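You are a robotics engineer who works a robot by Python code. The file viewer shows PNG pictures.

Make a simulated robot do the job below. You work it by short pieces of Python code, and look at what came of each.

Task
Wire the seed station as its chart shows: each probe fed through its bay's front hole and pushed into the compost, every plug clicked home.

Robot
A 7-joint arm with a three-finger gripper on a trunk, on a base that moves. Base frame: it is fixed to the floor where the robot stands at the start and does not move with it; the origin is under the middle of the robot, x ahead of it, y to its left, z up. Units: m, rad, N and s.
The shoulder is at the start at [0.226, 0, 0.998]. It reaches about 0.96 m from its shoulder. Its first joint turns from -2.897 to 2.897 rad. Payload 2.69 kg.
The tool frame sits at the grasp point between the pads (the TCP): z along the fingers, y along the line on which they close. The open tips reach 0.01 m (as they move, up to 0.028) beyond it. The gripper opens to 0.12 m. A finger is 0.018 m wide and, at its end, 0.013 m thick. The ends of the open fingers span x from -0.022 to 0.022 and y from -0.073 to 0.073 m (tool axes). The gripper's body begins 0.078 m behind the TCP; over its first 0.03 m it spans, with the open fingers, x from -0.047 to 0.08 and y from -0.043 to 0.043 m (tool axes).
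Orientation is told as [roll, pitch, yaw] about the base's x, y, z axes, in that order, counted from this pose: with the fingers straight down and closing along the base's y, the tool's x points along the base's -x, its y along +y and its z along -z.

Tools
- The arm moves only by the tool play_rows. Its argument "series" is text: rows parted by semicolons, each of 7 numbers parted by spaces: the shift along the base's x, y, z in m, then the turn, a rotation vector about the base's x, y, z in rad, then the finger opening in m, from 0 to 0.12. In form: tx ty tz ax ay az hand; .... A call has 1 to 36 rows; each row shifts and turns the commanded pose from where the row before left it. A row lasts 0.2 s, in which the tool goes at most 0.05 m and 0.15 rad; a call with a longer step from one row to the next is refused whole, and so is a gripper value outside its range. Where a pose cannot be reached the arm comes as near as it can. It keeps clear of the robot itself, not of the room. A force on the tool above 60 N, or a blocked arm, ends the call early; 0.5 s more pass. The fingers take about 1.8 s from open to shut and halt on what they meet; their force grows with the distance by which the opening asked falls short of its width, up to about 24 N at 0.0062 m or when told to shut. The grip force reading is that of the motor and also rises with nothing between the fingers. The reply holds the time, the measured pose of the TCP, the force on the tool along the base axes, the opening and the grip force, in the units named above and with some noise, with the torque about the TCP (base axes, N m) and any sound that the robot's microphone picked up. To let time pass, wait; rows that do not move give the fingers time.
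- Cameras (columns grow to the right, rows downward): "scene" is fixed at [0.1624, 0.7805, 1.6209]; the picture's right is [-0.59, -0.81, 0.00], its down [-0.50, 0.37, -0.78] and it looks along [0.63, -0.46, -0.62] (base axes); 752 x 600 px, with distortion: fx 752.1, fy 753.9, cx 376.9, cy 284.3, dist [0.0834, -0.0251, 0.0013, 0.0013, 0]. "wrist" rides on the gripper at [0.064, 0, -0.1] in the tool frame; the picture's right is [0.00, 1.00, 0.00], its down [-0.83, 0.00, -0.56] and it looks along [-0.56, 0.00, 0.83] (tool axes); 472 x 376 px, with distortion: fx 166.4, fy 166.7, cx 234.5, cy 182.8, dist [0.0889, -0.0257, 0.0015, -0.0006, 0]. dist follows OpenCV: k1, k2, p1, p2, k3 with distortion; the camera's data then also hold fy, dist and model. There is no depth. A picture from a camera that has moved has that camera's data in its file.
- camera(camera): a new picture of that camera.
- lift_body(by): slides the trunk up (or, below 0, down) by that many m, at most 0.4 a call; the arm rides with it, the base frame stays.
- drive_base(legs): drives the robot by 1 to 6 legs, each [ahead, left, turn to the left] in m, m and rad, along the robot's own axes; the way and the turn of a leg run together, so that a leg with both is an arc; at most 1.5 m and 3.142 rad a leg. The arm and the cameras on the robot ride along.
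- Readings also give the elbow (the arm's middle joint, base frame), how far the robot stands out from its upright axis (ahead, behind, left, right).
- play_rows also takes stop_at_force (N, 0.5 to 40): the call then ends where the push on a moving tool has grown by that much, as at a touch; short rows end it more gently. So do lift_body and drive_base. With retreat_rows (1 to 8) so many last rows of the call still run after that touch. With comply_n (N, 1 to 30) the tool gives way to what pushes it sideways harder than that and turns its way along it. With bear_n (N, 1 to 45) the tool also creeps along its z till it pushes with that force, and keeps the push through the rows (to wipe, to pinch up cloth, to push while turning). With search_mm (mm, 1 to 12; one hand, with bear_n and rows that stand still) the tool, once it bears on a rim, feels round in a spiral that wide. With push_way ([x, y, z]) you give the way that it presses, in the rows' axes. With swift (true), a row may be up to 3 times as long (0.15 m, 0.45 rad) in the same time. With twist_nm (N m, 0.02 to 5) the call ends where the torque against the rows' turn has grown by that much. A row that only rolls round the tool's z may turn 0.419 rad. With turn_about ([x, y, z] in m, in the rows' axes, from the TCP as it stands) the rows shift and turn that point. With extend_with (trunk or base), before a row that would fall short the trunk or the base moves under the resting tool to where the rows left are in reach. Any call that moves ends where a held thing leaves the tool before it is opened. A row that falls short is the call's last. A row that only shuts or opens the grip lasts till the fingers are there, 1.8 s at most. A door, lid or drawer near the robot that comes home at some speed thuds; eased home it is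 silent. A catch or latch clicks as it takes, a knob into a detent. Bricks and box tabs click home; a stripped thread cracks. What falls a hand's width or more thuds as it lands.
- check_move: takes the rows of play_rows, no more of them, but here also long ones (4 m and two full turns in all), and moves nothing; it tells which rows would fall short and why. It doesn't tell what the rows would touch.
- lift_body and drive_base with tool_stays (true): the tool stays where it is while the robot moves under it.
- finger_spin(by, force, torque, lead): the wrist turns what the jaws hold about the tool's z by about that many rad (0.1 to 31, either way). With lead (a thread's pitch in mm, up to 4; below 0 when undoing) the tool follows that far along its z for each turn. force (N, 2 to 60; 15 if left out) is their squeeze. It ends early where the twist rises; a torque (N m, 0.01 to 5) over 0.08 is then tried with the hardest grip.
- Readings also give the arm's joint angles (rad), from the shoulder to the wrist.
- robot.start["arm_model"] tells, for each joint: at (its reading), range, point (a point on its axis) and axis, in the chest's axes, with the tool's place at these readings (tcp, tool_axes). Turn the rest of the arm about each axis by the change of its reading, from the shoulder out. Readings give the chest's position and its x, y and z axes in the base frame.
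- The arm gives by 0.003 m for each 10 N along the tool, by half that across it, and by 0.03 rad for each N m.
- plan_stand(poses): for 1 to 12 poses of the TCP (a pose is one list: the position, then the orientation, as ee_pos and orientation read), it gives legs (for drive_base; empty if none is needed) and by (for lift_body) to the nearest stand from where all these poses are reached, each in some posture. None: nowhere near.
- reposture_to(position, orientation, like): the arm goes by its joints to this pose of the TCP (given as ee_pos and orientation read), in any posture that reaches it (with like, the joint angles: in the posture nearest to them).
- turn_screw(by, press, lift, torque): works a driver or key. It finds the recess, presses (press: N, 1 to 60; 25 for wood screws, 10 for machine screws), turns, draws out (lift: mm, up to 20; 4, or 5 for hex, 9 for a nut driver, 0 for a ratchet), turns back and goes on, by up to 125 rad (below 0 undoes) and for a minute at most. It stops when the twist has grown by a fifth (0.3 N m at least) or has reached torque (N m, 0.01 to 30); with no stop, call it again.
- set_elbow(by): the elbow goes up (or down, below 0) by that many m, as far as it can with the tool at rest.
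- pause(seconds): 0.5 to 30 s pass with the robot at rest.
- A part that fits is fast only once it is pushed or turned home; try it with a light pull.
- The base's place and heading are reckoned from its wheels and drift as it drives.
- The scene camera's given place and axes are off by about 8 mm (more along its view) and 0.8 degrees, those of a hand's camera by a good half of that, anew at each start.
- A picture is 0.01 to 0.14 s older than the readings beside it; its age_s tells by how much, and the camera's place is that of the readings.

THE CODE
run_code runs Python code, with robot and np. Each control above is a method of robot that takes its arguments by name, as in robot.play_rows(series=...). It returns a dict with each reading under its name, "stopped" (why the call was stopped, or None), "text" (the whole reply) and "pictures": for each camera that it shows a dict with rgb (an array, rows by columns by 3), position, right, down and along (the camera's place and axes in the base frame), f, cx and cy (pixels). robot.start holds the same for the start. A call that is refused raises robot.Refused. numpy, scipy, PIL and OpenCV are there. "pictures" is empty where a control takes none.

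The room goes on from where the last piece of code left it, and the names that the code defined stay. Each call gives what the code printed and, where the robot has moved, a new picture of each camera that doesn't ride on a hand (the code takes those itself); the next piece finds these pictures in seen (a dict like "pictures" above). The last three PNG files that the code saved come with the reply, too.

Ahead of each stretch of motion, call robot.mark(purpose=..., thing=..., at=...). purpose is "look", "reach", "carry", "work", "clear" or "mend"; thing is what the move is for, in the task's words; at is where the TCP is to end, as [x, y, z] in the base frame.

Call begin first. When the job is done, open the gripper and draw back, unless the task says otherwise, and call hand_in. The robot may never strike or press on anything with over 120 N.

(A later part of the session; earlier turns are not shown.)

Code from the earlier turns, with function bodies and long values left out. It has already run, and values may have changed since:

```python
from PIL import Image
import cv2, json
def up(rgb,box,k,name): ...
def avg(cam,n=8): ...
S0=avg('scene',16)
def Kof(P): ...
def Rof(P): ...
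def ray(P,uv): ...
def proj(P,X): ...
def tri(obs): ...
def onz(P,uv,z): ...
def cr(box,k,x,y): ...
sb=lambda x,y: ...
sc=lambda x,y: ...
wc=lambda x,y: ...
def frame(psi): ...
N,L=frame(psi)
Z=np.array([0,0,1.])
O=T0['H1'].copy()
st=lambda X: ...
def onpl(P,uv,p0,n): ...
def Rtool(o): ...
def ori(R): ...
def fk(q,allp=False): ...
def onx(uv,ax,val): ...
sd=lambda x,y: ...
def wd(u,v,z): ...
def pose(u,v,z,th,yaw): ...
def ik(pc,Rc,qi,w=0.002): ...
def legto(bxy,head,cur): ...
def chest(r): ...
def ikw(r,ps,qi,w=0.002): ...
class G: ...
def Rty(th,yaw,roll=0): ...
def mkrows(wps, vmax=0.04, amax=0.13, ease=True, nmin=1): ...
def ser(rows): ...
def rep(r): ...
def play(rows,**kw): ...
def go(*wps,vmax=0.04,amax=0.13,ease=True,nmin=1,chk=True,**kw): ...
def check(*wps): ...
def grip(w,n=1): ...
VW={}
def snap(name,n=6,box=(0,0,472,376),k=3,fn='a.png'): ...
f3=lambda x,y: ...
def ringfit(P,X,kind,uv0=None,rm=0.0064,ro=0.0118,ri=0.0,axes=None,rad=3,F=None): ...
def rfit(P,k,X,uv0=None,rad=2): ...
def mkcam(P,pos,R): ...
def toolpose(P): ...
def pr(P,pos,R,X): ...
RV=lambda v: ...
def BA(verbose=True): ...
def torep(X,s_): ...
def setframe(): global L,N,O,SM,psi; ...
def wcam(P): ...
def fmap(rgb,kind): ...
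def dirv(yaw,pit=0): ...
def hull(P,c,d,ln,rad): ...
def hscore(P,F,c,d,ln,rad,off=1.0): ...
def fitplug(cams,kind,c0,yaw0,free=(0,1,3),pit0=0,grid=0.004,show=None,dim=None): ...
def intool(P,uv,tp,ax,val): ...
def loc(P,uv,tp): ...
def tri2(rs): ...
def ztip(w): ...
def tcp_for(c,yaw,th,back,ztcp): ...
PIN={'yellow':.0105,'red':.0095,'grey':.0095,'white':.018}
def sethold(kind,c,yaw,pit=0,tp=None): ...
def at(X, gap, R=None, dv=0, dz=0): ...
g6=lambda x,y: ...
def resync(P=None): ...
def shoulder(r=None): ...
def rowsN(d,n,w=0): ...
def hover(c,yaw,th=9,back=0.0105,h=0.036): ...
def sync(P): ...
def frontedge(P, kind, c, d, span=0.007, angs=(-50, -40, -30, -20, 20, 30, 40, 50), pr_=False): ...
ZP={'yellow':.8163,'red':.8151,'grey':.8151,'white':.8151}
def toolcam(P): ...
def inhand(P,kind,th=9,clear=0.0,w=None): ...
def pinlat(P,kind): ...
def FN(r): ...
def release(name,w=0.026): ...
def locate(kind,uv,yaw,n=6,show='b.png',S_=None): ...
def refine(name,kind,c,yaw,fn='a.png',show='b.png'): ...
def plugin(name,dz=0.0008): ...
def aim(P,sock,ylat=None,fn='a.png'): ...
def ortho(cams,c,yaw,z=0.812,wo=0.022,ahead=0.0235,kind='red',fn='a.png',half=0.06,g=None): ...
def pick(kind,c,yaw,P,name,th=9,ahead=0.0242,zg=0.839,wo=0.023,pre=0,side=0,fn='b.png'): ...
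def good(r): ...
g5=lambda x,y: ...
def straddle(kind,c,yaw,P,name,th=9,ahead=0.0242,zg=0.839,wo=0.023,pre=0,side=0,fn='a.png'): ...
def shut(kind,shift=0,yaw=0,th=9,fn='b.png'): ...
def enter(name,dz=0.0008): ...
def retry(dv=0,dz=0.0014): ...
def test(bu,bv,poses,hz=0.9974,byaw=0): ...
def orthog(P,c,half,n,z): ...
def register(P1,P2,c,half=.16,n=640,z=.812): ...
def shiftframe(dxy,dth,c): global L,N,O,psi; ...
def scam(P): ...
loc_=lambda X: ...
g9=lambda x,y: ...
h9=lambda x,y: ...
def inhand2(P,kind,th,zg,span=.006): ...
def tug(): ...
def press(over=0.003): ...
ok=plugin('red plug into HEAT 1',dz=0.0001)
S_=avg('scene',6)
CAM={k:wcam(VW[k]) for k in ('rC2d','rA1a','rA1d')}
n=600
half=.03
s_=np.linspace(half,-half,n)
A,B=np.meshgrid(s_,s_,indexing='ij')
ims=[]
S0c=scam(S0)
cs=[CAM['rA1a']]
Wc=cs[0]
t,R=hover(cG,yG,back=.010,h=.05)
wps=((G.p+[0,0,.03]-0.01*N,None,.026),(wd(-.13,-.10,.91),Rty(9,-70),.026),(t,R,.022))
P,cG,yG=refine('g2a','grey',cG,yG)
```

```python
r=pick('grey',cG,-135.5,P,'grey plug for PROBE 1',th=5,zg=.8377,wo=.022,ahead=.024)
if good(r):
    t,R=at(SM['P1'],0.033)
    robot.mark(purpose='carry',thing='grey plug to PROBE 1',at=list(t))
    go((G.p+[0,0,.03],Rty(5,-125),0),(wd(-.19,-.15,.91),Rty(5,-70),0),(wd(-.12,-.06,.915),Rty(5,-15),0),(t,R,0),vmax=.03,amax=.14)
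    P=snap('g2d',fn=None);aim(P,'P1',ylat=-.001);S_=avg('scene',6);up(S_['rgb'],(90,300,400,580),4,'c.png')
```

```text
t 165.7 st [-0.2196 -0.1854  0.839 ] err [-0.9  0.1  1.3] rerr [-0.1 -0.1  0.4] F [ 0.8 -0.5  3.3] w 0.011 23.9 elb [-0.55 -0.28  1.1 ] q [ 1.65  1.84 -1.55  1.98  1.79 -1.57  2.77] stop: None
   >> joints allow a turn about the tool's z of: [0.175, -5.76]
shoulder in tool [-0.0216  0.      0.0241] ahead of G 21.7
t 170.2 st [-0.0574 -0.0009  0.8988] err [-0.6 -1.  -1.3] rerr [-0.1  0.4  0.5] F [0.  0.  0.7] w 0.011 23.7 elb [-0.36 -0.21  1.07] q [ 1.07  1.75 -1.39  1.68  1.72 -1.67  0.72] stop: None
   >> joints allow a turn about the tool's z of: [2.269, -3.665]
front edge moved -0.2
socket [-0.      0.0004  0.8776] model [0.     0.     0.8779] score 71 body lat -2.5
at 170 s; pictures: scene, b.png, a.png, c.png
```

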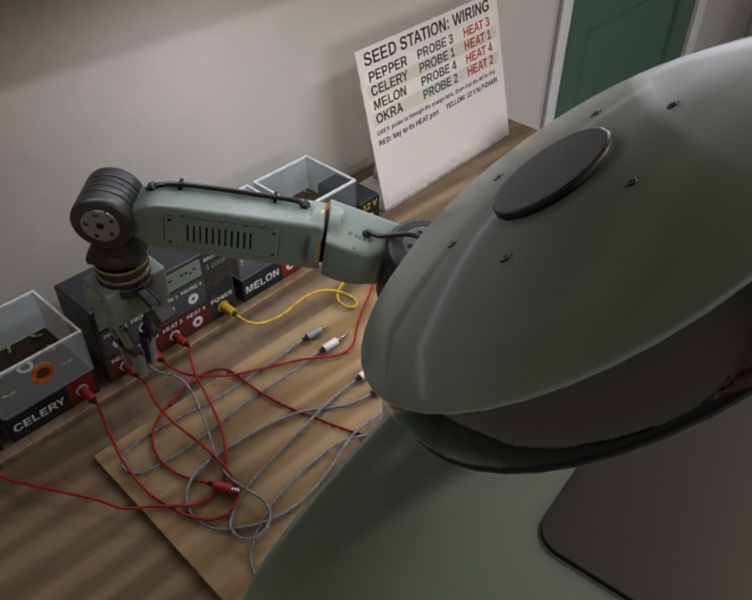

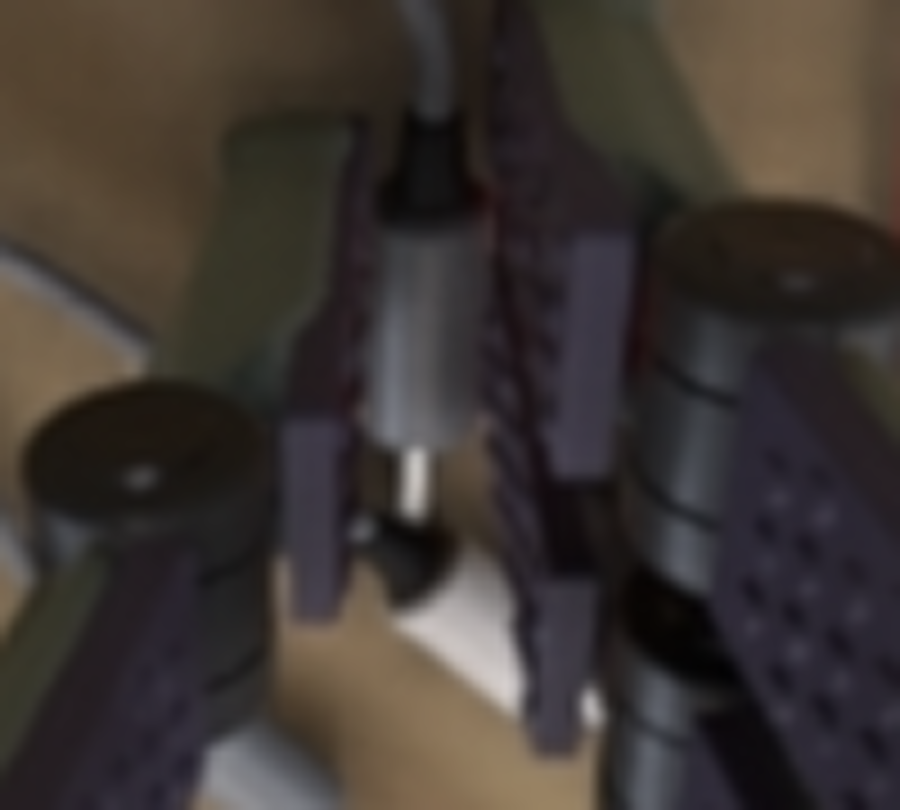

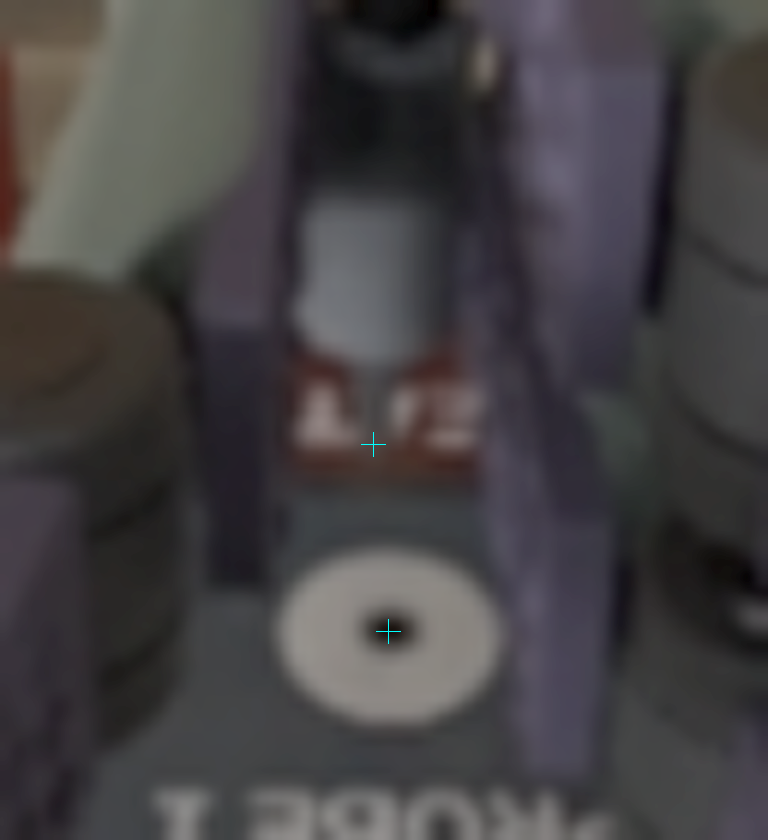

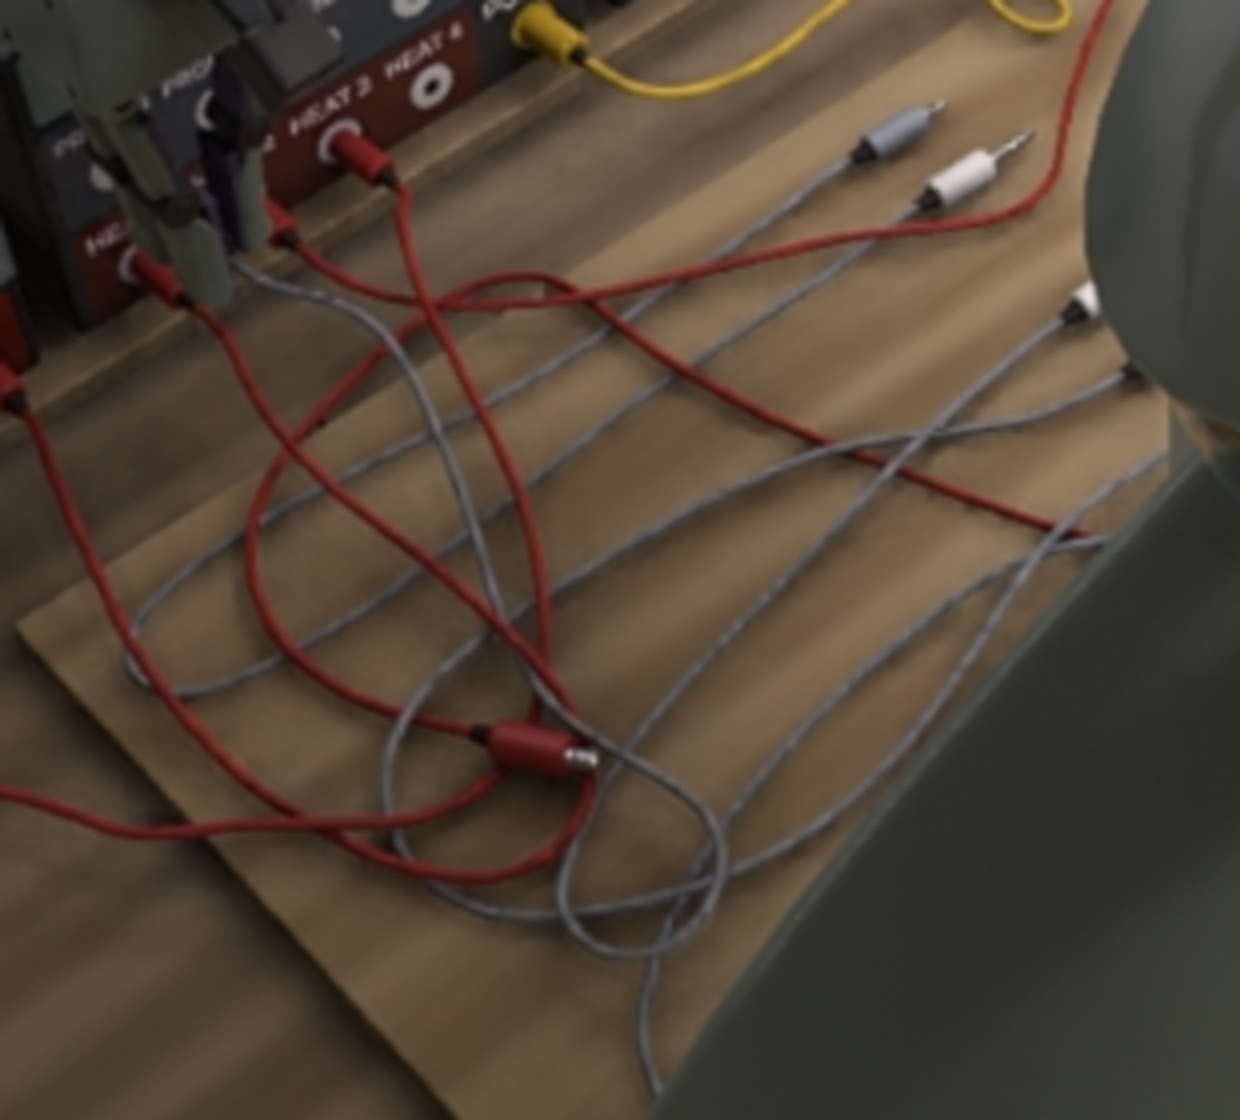

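```python
def enter(name,dz=0.0008):
    kind=G.kind;g0=PIN[kind]+0.004;g1=PIN[kind]-0.0032
    t,R=at(G.sock,g0,R=G.R,dv=-G.tipy,dz=dz)
    robot.mark(purpose='work',thing=name,at=list(t+g0*N))
    r=play(mkrows([(t,R,0)],vmax=0.011))
    e=0.5*(t-np.array(r['ee_pos']));e=e-N*(e@N);e=np.clip(e,-.001,.001)
    n=int(round((g0-g1)/0.0016));G.home=t+g0*N
    rows=np.array(rowsN((g0-g1)/n,n));rows[0,:3]+=e
    r=play(rows,stop_at_force=5);print('shoulder',shoulder())
    return (not r['stopped'] and np.dot(r['contact_force'],N)>-6) or shoulder()[0]>-g1-.001
ok=enter('grey plug into PROBE 1',dz=0.0005);print(ok)
P=snap('e',box=(200,150,280,230),k=10,fn='a.png')
```

```text
t 171.3 st [-0.0405  0.0028  0.8994] err [-0.2  1.5 -1. ] rerr [-0.1  0.4  0.3] F [-0.2  0.1 -0.7] w 0.011 23.9 elb [-0.35 -0.2   1.07] q [ 1.03  1.75 -1.4   1.62  1.7  -1.67  0.7 ] stop: None
   >> joints allow a turn about the tool's z of: [2.443, -3.665]
t 172.8 st [-0.037   0.0023  0.9014] err [0. 0. 0.] rerr [0. 0. 0.] F [-2.5  0.6  0.7] w 0.011 23.7 elb [-0.35 -0.2   1.07] q [ 1.02  1.75 -1.4   1.61  1.7  -1.67  0.69] stop: stopped in row 5: the force on the tool changed by as much as was asked; the commanded pose now lies on the row's line, as far along as the tool got
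   >> joints allow a turn about the tool's z of: [2.443, -3.665]
   >> stopped in row 5: the force on the tool changed by as much as was asked; the commanded pose now lies on the row's line, as far along as the tool got
shoulder [-0.0134  0.0025  0.8792]
False
at 173 s; pictures: scene, a.png
```

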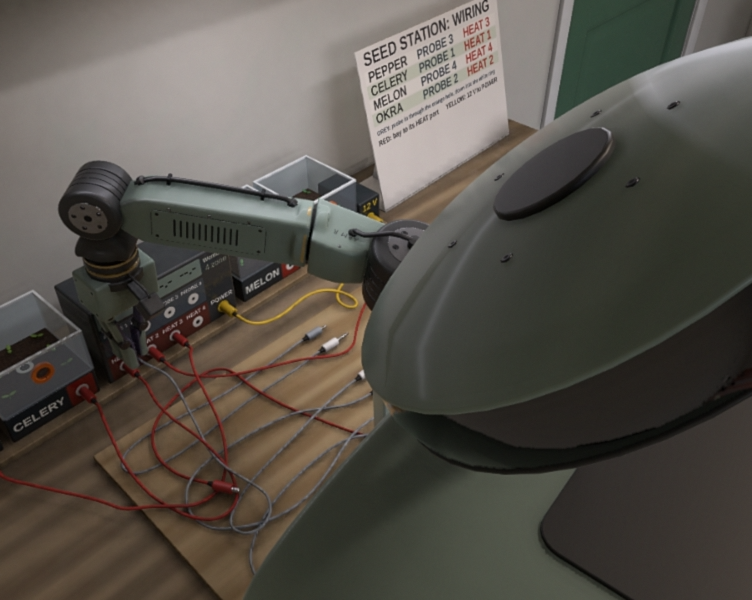

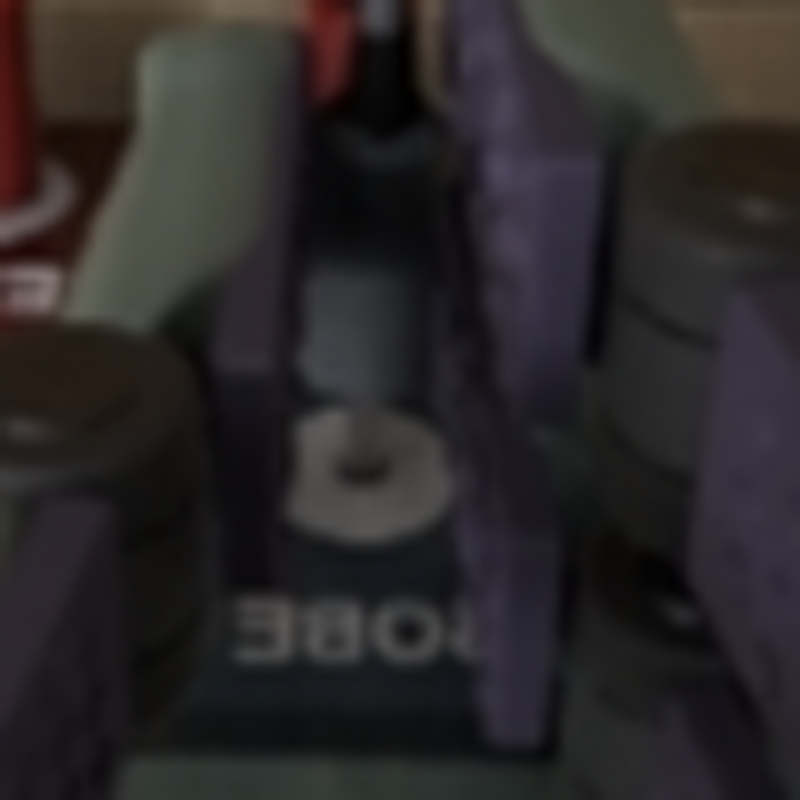

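```python
P=snap('e',n=16,fn=None)
def zoom(rgb,box,k,gain=None):
    im=cv2.resize(np.ascontiguousarray(rgb[box[1]:box[3],box[0]:box[2]]),None,fx=k,fy=k,interpolation=cv2.INTER_LANCZOS4).astype(float)
    lo,hi=np.percentile(im,0.5),np.percentile(im,99.8);return (255*np.clip((im-lo)/(hi-lo),0,1)**0.8).astype(np.uint8)
a=zoom(P['rgb'],(220,178,254,212),25);b=zoom(VW['g2d']['rgb'],(220,178,254,212),25)
Wc=wcam(P);Tc=toolcam(P)
for q in (proj(Wc,wd(*G.sock))[0],proj(Tc,G.hs+G.hd*.013+[0,-.001,0])[0]): print((q-[220,178]+.5)*25)
Image.fromarray(np.hstack([a,b])).save('a.png')
S_=avg('scene',10);Image.fromarray(zoom(S_['rgb'],(95,325,165,385),14)).save('b.png')
```

```text
[406.6204 467.1727]
[402.4888 476.8231]
at 173 s; pictures: a.png, b.png
```

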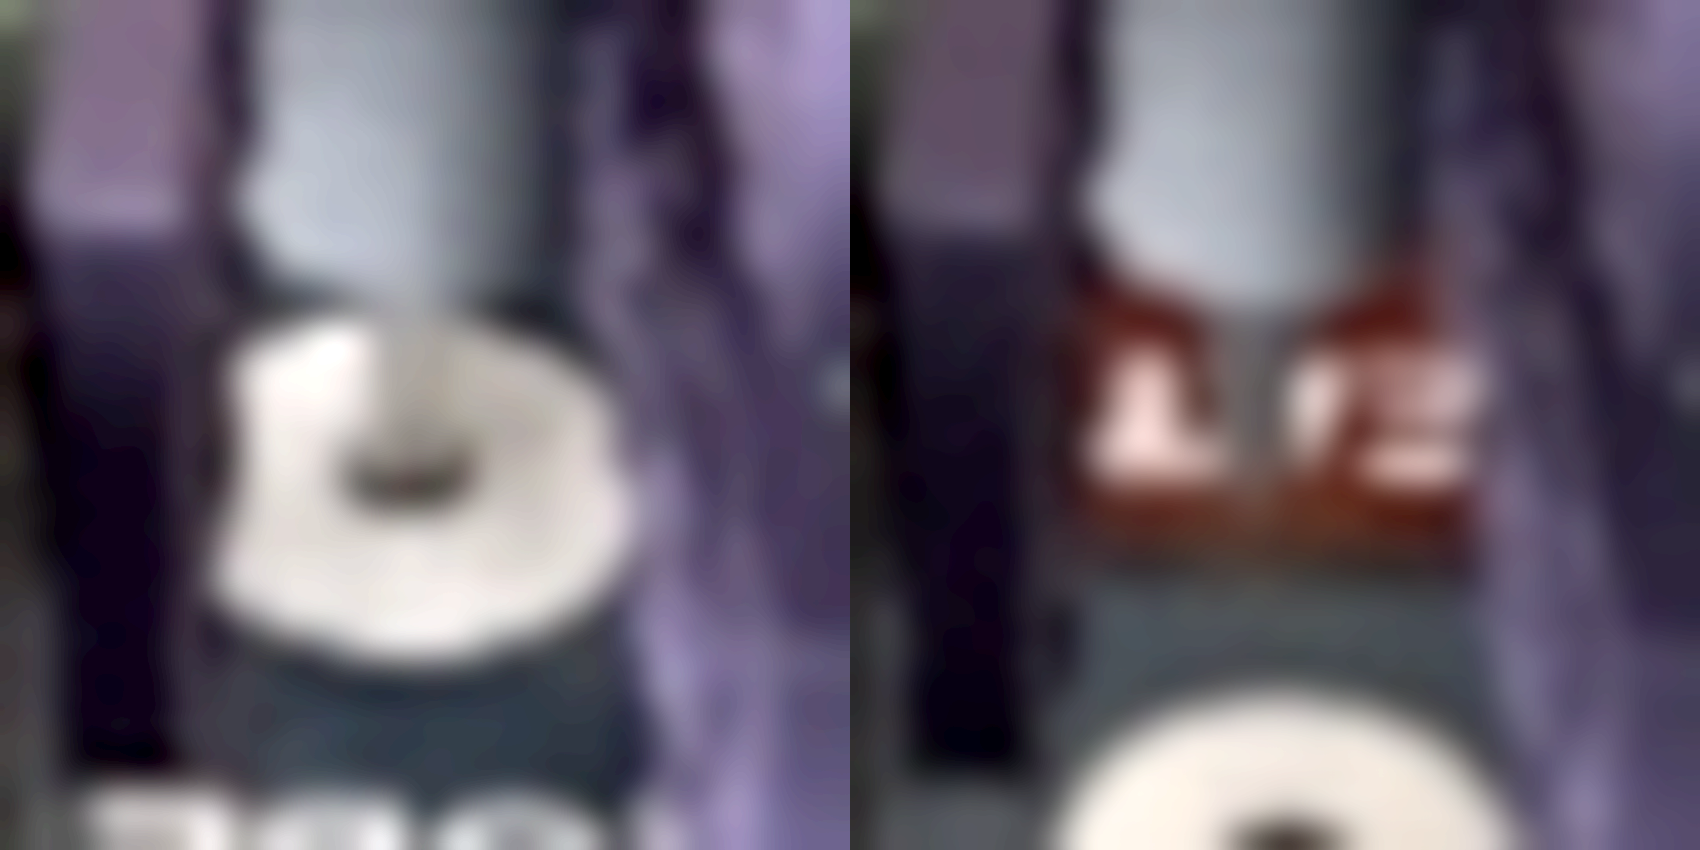

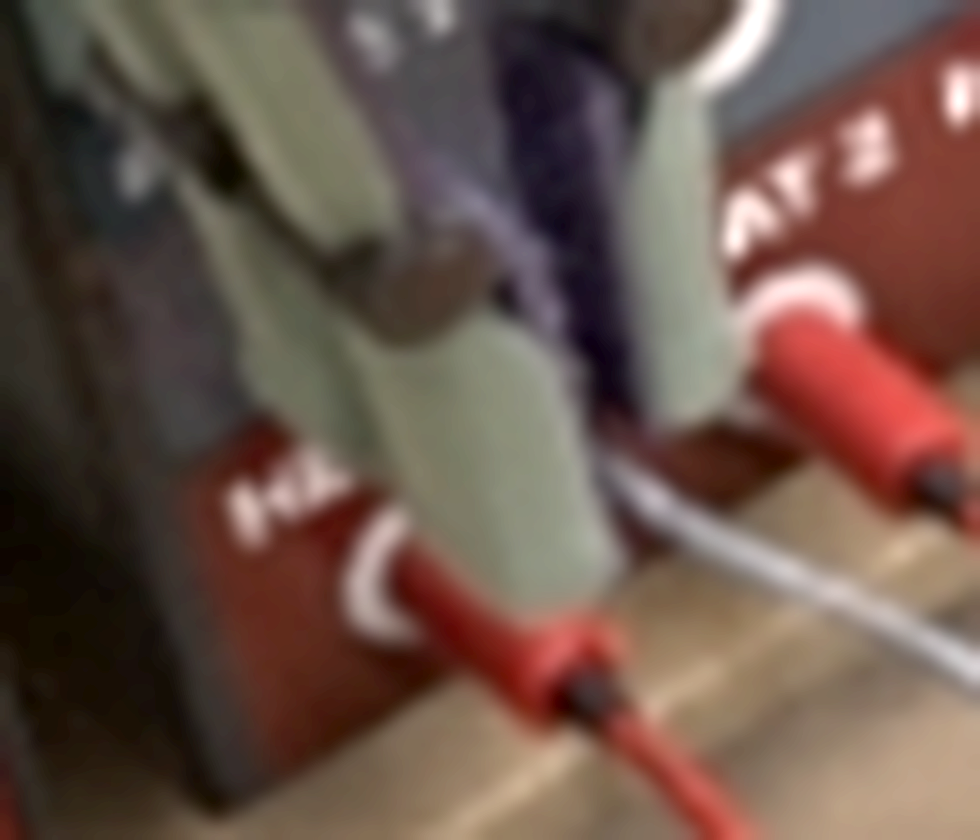

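```python
G.R=R
r=play([list(-0.0006*N+.0002*L+[0,0,-.0014])+[0,0,0,0]]+rowsN(.0014,4),stop_at_force=6);print(shoulder());G.R=R
P=snap('e',n=8,fn=None);Image.fromarray(zoom(P['rgb'],(220,178,254,212),20)).save('a.png')
```

```text
t 174.3 st [-0.0372  0.0019  0.9003] err [0. 0. 0.] rerr [0. 0. 0.] F [-1.7 -0.5  2. ] w 0.011 24.0 elb [-0.35 -0.2   1.07] q [ 1.02  1.74 -1.39  1.61  1.7  -1.68  0.69] stop: stopped in row 5: the force on the tool changed by as much as was asked; the commanded pose now lies on the row's line, as far along as the tool got
   >> joints allow a turn about the tool's z of: [2.443, -3.665]
   >> stopped in row 5: the force on the tool changed by as much as was asked; the commanded pose now lies on the row's line, as far along as the tool got
[-0.0137  0.002   0.878 ]
at 174 s; pictures: scene, a.png
```

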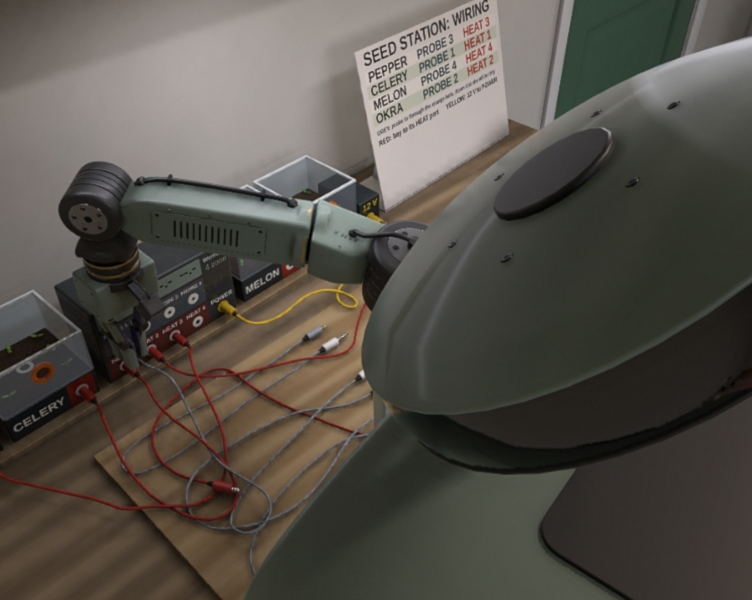

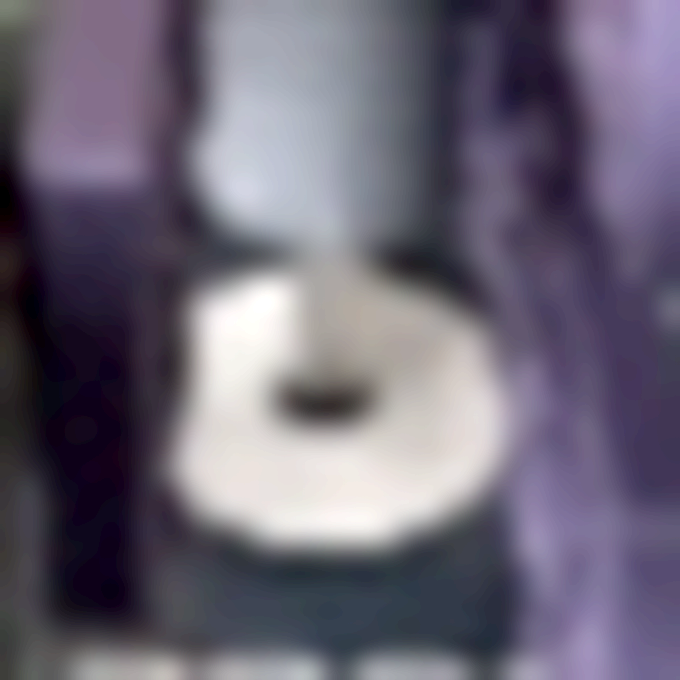

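```python
r=play([list(-0.0008*N+[0,0,.0012])+[0,0,0,0],[0,0,.0012,0,0,0,0]]+rowsN(.0014,4),stop_at_force=6);print(shoulder());G.R=R
P=snap('e',n=8,fn=None);Image.fromarray(zoom(P['rgb'],(220,178,254,212),20)).save('a.png')
```

```text
t 176.0 st [-0.0323  0.0026  0.901 ] err [-0.   0.7 -1.7] rerr [-0.1  0.3  0.3] F [-1.3 -0.3  0.5] w 0.011 23.9 elb [-0.34 -0.2   1.07] q [ 1.    1.75 -1.4   1.58  1.7  -1.68  0.68] stop: None
   >> joints allow a turn about the tool's z of: [2.443, -3.665]
[-0.0086  0.0026  0.8788]
at 176 s; pictures: scene, a.png
```

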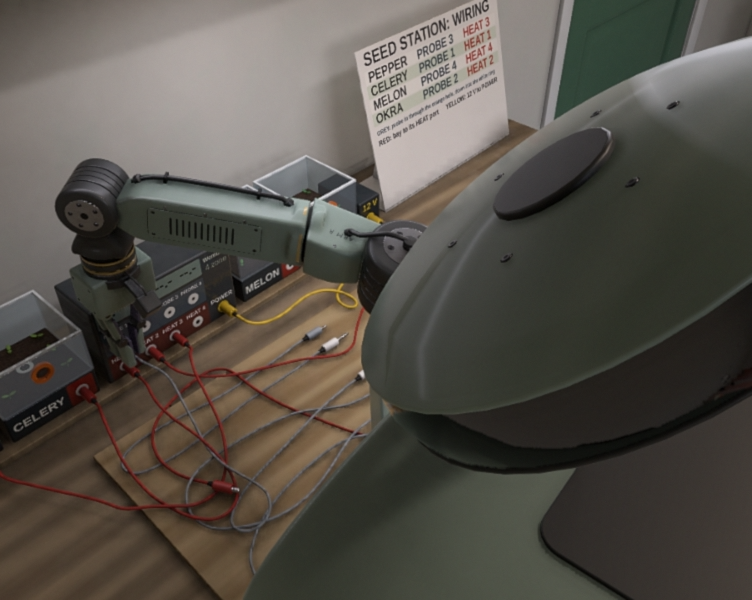

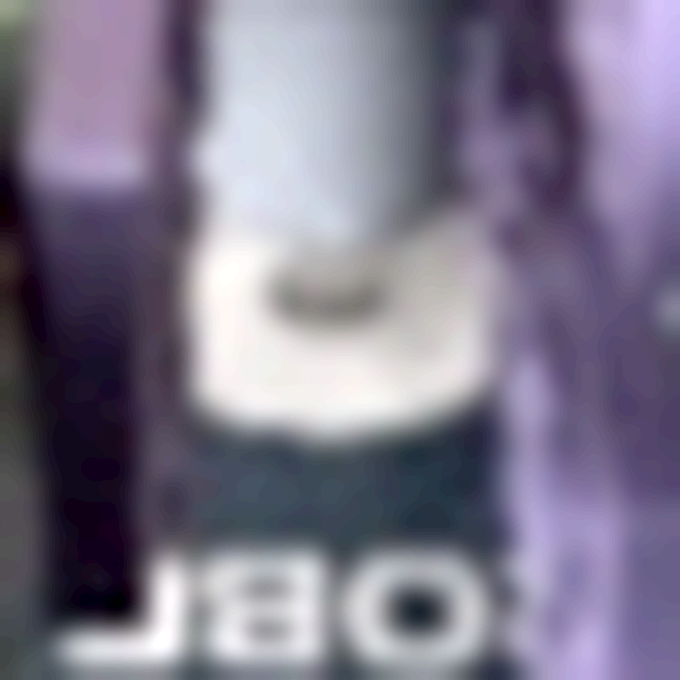

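```python
sn=press();print(sn)
if sn: tug()
P=snap('e',box=(200,150,280,230),k=8,fn='a.png')
```

```text
t 177.3 st [-0.0246  0.0021  0.9012] err [-4.  -0.6 -0.9] rerr [-0.4  0.9  0.2] F [-14.2  -2.8   2.8] w 0.011 23.8 elb [-0.34 -0.19  1.07] q [ 0.98  1.74 -1.4   1.54  1.7  -1.69  0.66] stop: None
   >> joints allow a turn about the tool's z of: [2.443, -3.665]
   >> heard: snap
shoulder [-0.001   0.0021  0.879 ]
True
t 178.4 st [-0.0249  0.002   0.9007] err [ 1.8  0.5 -1.4] rerr [-0.1  0.1  0.2] F [ 0.7 -2.8  1.5] w 0.011 23.9 elb [-0.34 -0.19  1.07] q [ 0.99  1.74 -1.4   1.56  1.69 -1.68  0.67] stop: None
   >> mean force: [1.4, -1.87, 1.54]
   >> joints allow a turn about the tool's z of: [2.443, -3.665]
pull 1.0 shoulder [-0.0013  0.002   0.8785]
at 178 s; pictures: scene, a.png
```

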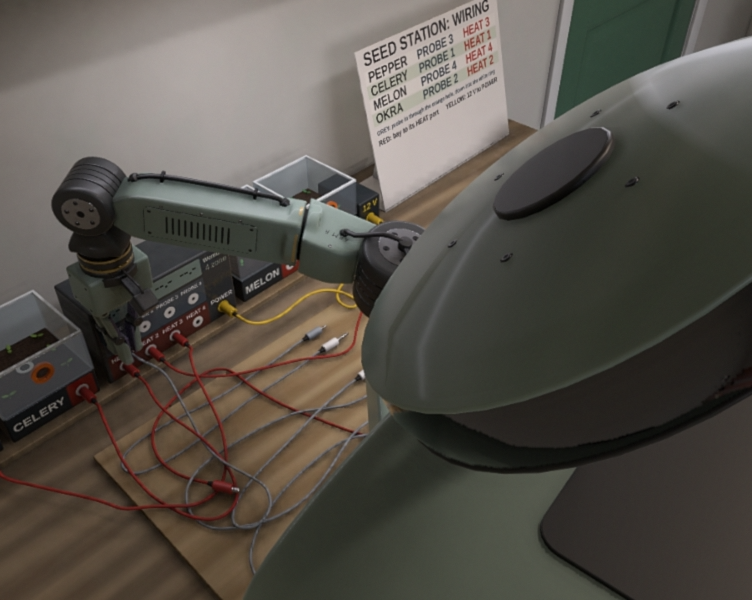

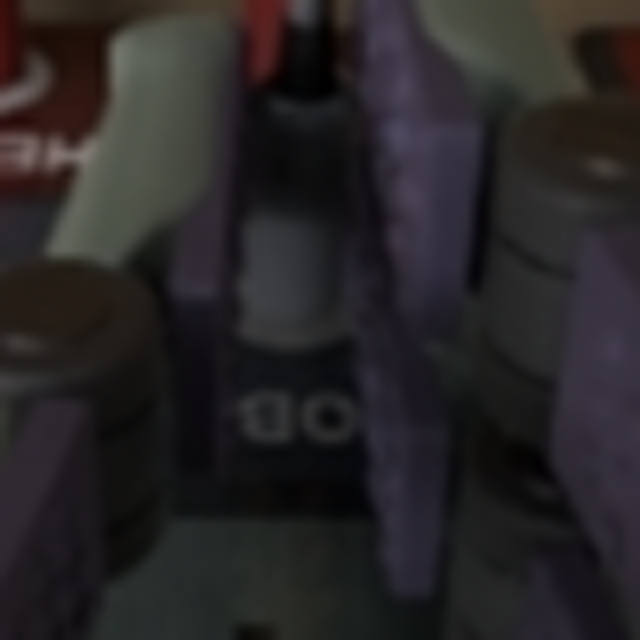

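```python
r=play(rowsN(-.0007,1)+[[0]*7]*2);f=FN(r);print(f,shoulder())
def tug():
    f=np.dot(G.r['contact_force'],N);d=max(-f,0)/2750.+.0013
    r=play(rowsN(-d/2,2)+[[0]*7]*3);f=FN(r);print('pull',round(f,1),'shoulder',shoulder())
    if f<1.3 and shoulder()[0]>-0.003:
        r=play(rowsN(-(3-f)/3600,1)+[[0]*7]*2);f=FN(r);print('pull',round(f,1),'shoulder',shoulder())
    return f
if f>1.5:
    release('grey plug in PROBE 1')
    cW=wd(-.2555,-.2325,.815);yW=-92
    t=cW-0.045*dirv(yW);t[2]=.885;R=Rty(0,yW)
    robot.mark(purpose='reach',thing='probe for CELERY',at=list(t))
    go((G.p+[0,0,.025]-0.012*N,None,.026),(wd(-.14,-.08,.925),Rty(3,-45),.022),(t,R,.018),amax=.14)
    P=snap('w2a',fn='a.png');Wc=wcam(P)
    cW,yW,pt,x=fitplug([Wc],'white',cW,yW,show='c.png')
    ortho([Wc],cW,yW,z=.812,g=cW-0.055*dirv(yW),fn='b.png',wo=.016,half=.08)
```

```text
t 179.1 st [-0.026   0.0018  0.9022] err [1.5 0.3 0.1] rerr [-0.  -0.1  0.2] F [ 4.  -2.4  1.6] w 0.011 24.1 elb [-0.34 -0.19  1.07] q [ 0.99  1.74 -1.39  1.56  1.68 -1.68  0.67] stop: None
   >> mean force: [4.72, -0.48, 1.95]
   >> joints allow a turn about the tool's z of: [2.443, -3.665]
4.530507854363209 [-0.0024  0.0018  0.88  ]
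t 180.5 st [-0.026   0.0024  0.9   ] err [ 0.5  0.7 -2.1] rerr [-0.  -0.1  0.2] F [-0.1  0.2  0.8] w 0.0264 0.1 elb [-0.34 -0.2   1.07] q [ 1.    1.74 -1.39  1.57  1.68 -1.68  0.67] stop: None
   >> joints allow a turn about the tool's z of: [2.443, -3.665]
t 183.8 st [-0.2522 -0.1899  0.8835] err [ 2.2 -2.  -1.5] rerr [0.3 0.  0.4] F [-0.9  0.4 -0.2] w 0.0185 0.0 elb [-0.6  -0.29  1.07] q [ 1.78  1.74 -1.35  2.04  1.83 -1.68  1.98] stop: None
   >> joints allow a turn about the tool's z of: [1.047, -4.887]
fit white [-253.7 -234.4  815.   -92.8    0.    25.     5.6] score 60.3
at 184 s; pictures: scene, a.png, c.png, b.png
```

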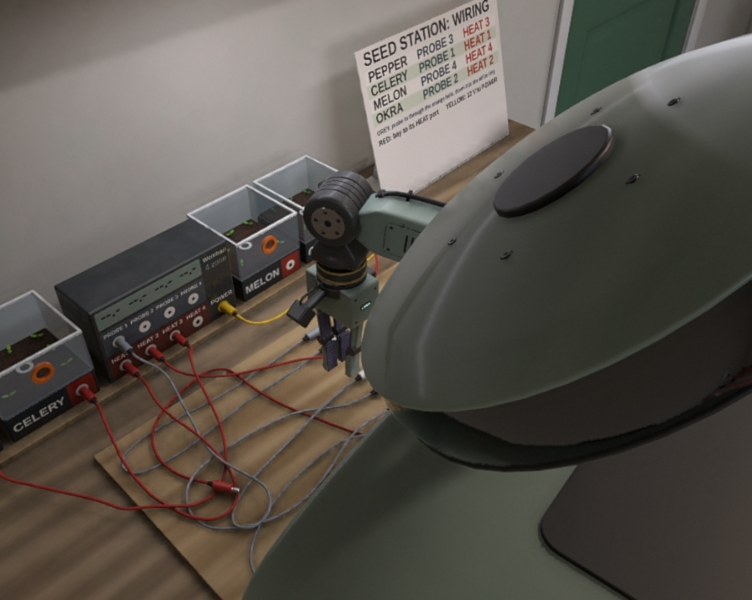

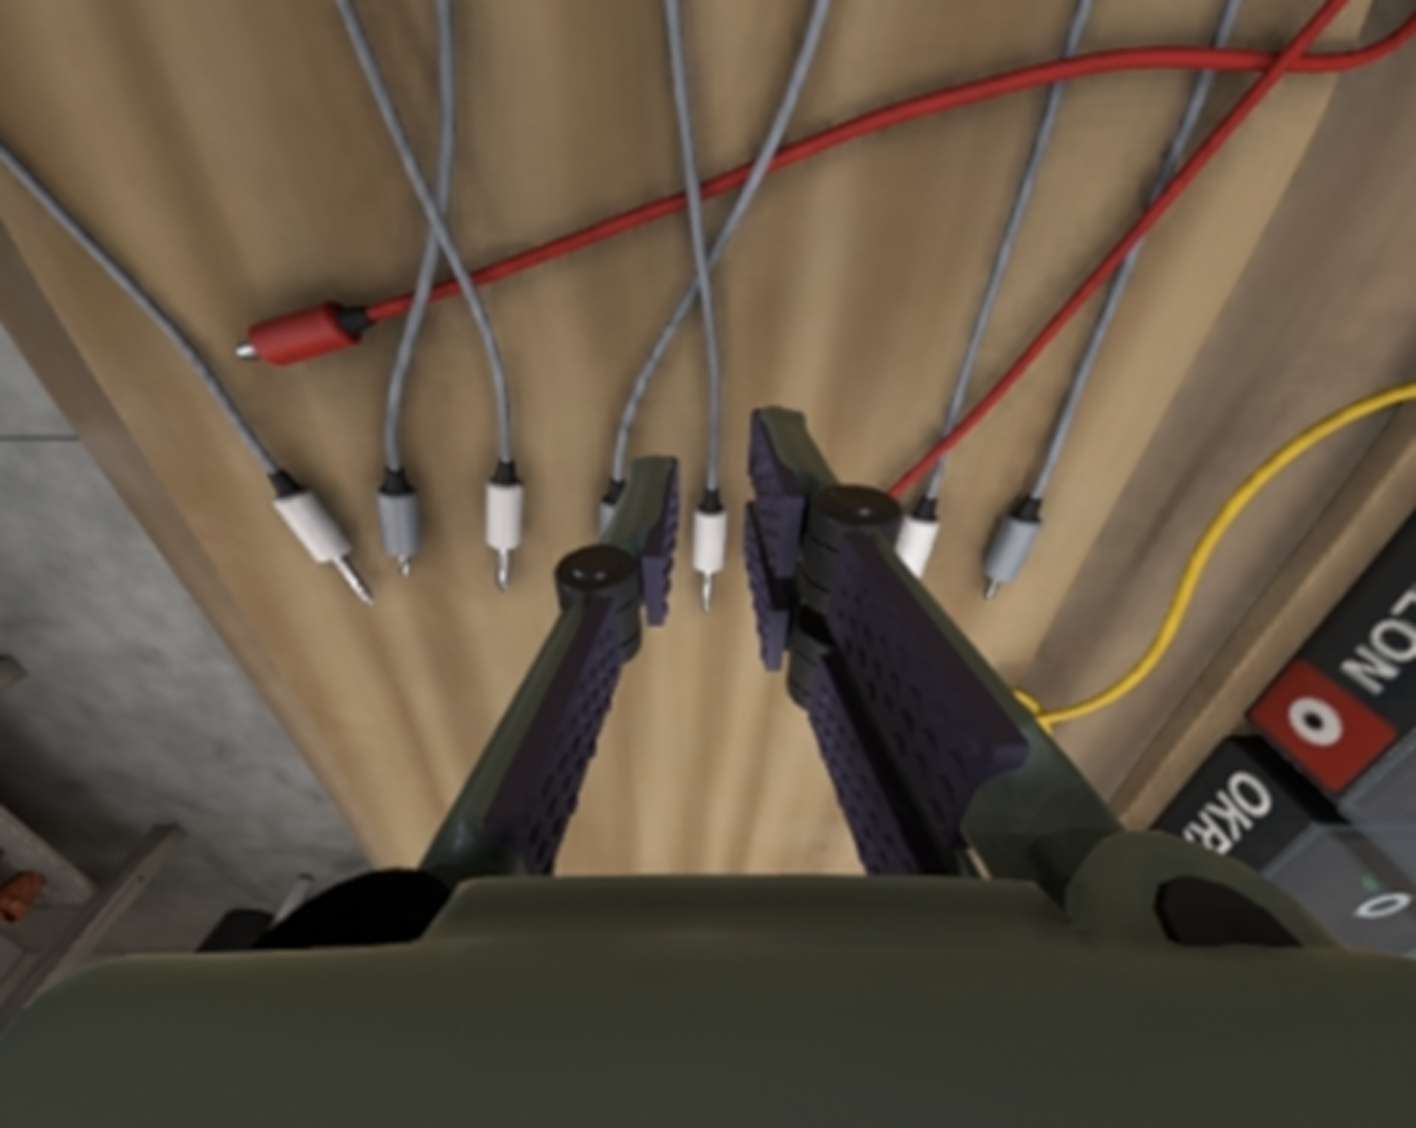

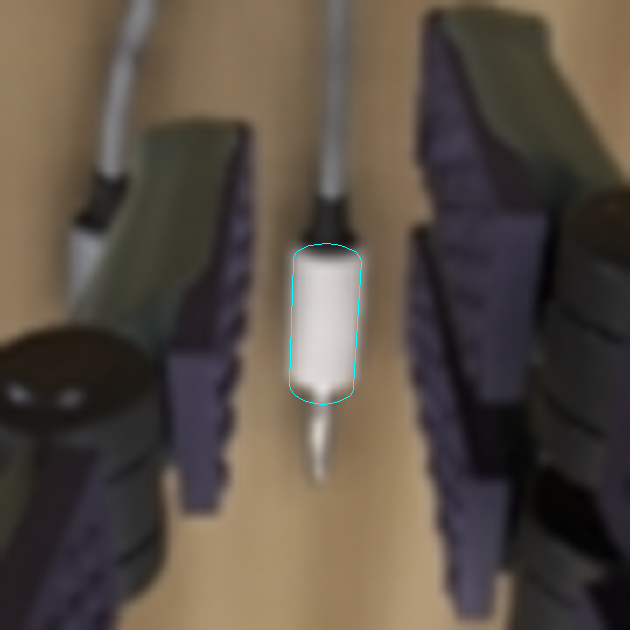

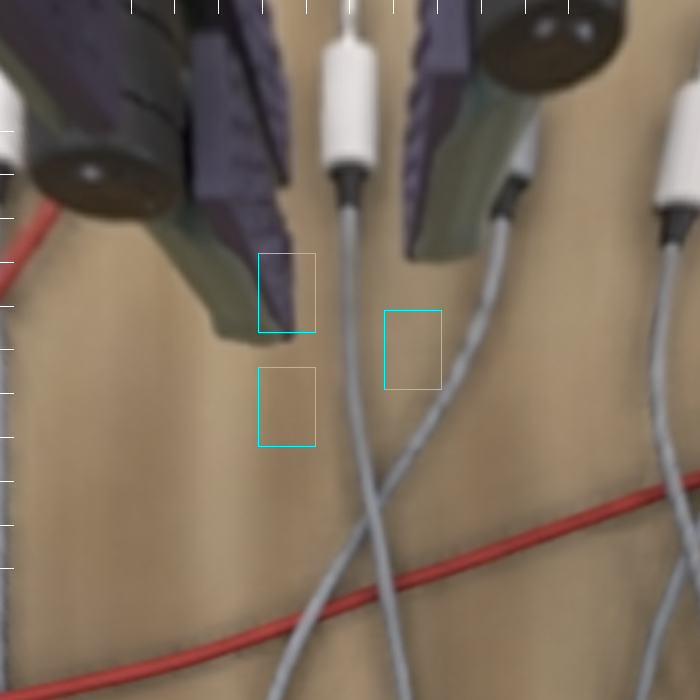

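```python
dp=sync(P);g=cW-0.057*dirv(yW)+[dp[0],dp[1],0]-0.0005*np.cross(Z,dirv(yW));R=Rty(0,yW+1.5)
t=np.array([g[0],g[1],.8378])
robot.mark(purpose='reach',thing='probe lead for CELERY',at=list(t))
rows=mkrows([(t+[0,0,.016],R,.014),(t,R,.012)],vmax=.018)
r=play(np.vstack([rows,[0,0,-.0008,0,0,0,.006],[0,0,-.0006,0,0,0,0],[0]*7]))
P=snap('held',box=(190,130,290,250),k=8,fn='a.png')
```

```text
t 186.1 st [-0.2529 -0.176   0.8353] err [-1.2  0.5 -1.1] rerr [ 0.1 -0.   0.2] F [ 0.7 -0.7  0.6] w 0.002 24.1 elb [-0.59 -0.29  1.05] q [ 1.78  1.7  -1.44  2.11  1.75 -1.61  2.02] stop: None
   >> joints allow a turn about the tool's z of: [1.047, -4.887]
at 186 s; pictures: scene, a.png
```

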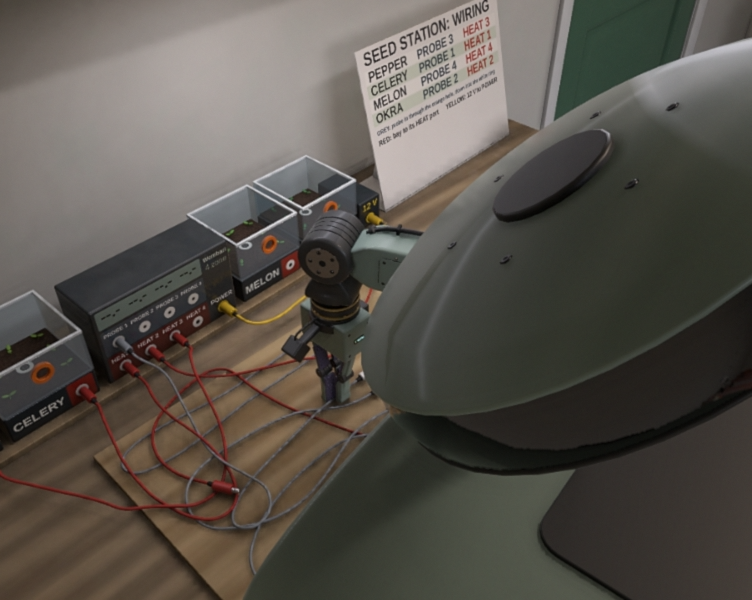

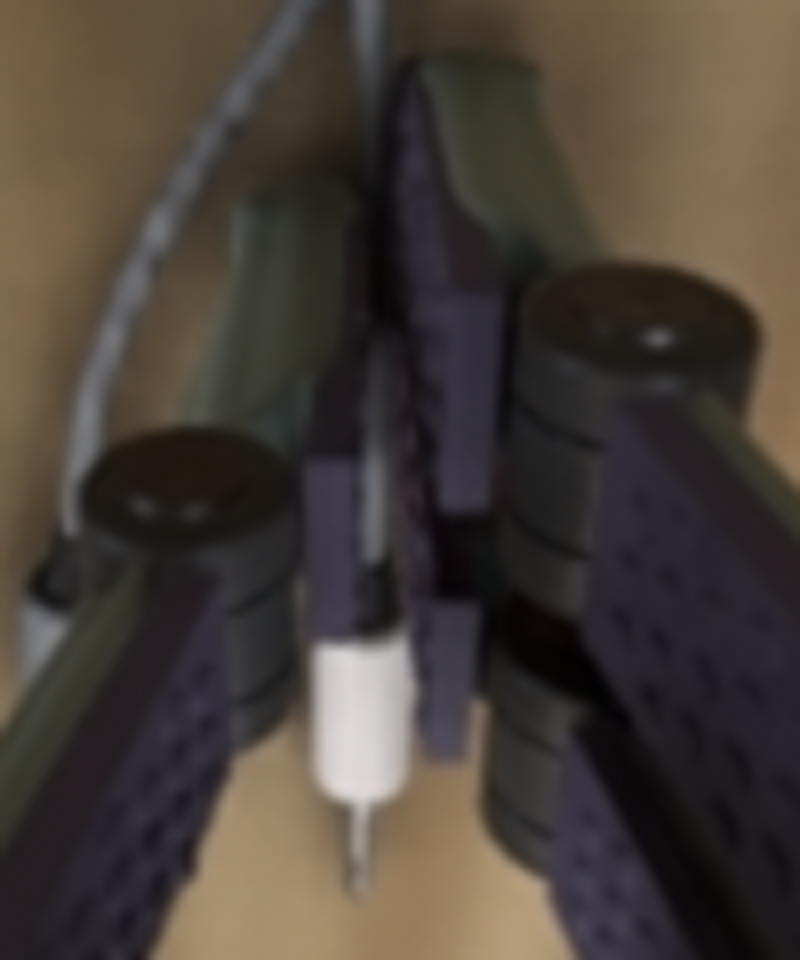

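```python
sync(P);G.rest=P
t=wd(-.122,.106,.925);R=Rty(5,0)
robot.mark(purpose='carry',thing='probe to CELERY hole',at=list(t))
go((G.p+[0,0,.035],Rty(2,-85),0),(wd(-.24,-.08,.91),Rty(4,-45),0),(wd(-.185,.05,.925),Rty(5,-8),0),(t,R,0),vmax=.03)
P=snap('w2d',box=(170,140,310,300),k=6,fn='a.png');S_=avg('scene',8);P['S']=S_;up(S_['rgb'],(10,330,170,480),7,'b.png')
```

```text
t 189.8 st [-0.1223  0.1065  0.9242] err [-0.4  0.4 -0.8] rerr [-0.3  0.4  0. ] F [-0.2  0.1  0.5] w 0.002 23.6 elb [-0.34 -0.19  1.09] q [ 0.98  1.8  -1.31  1.9   1.8  -1.7   1.05] stop: None
   >> joints allow a turn about the tool's z of: [2.094, -4.014]
at 190 s; pictures: scene, a.png, b.png
```

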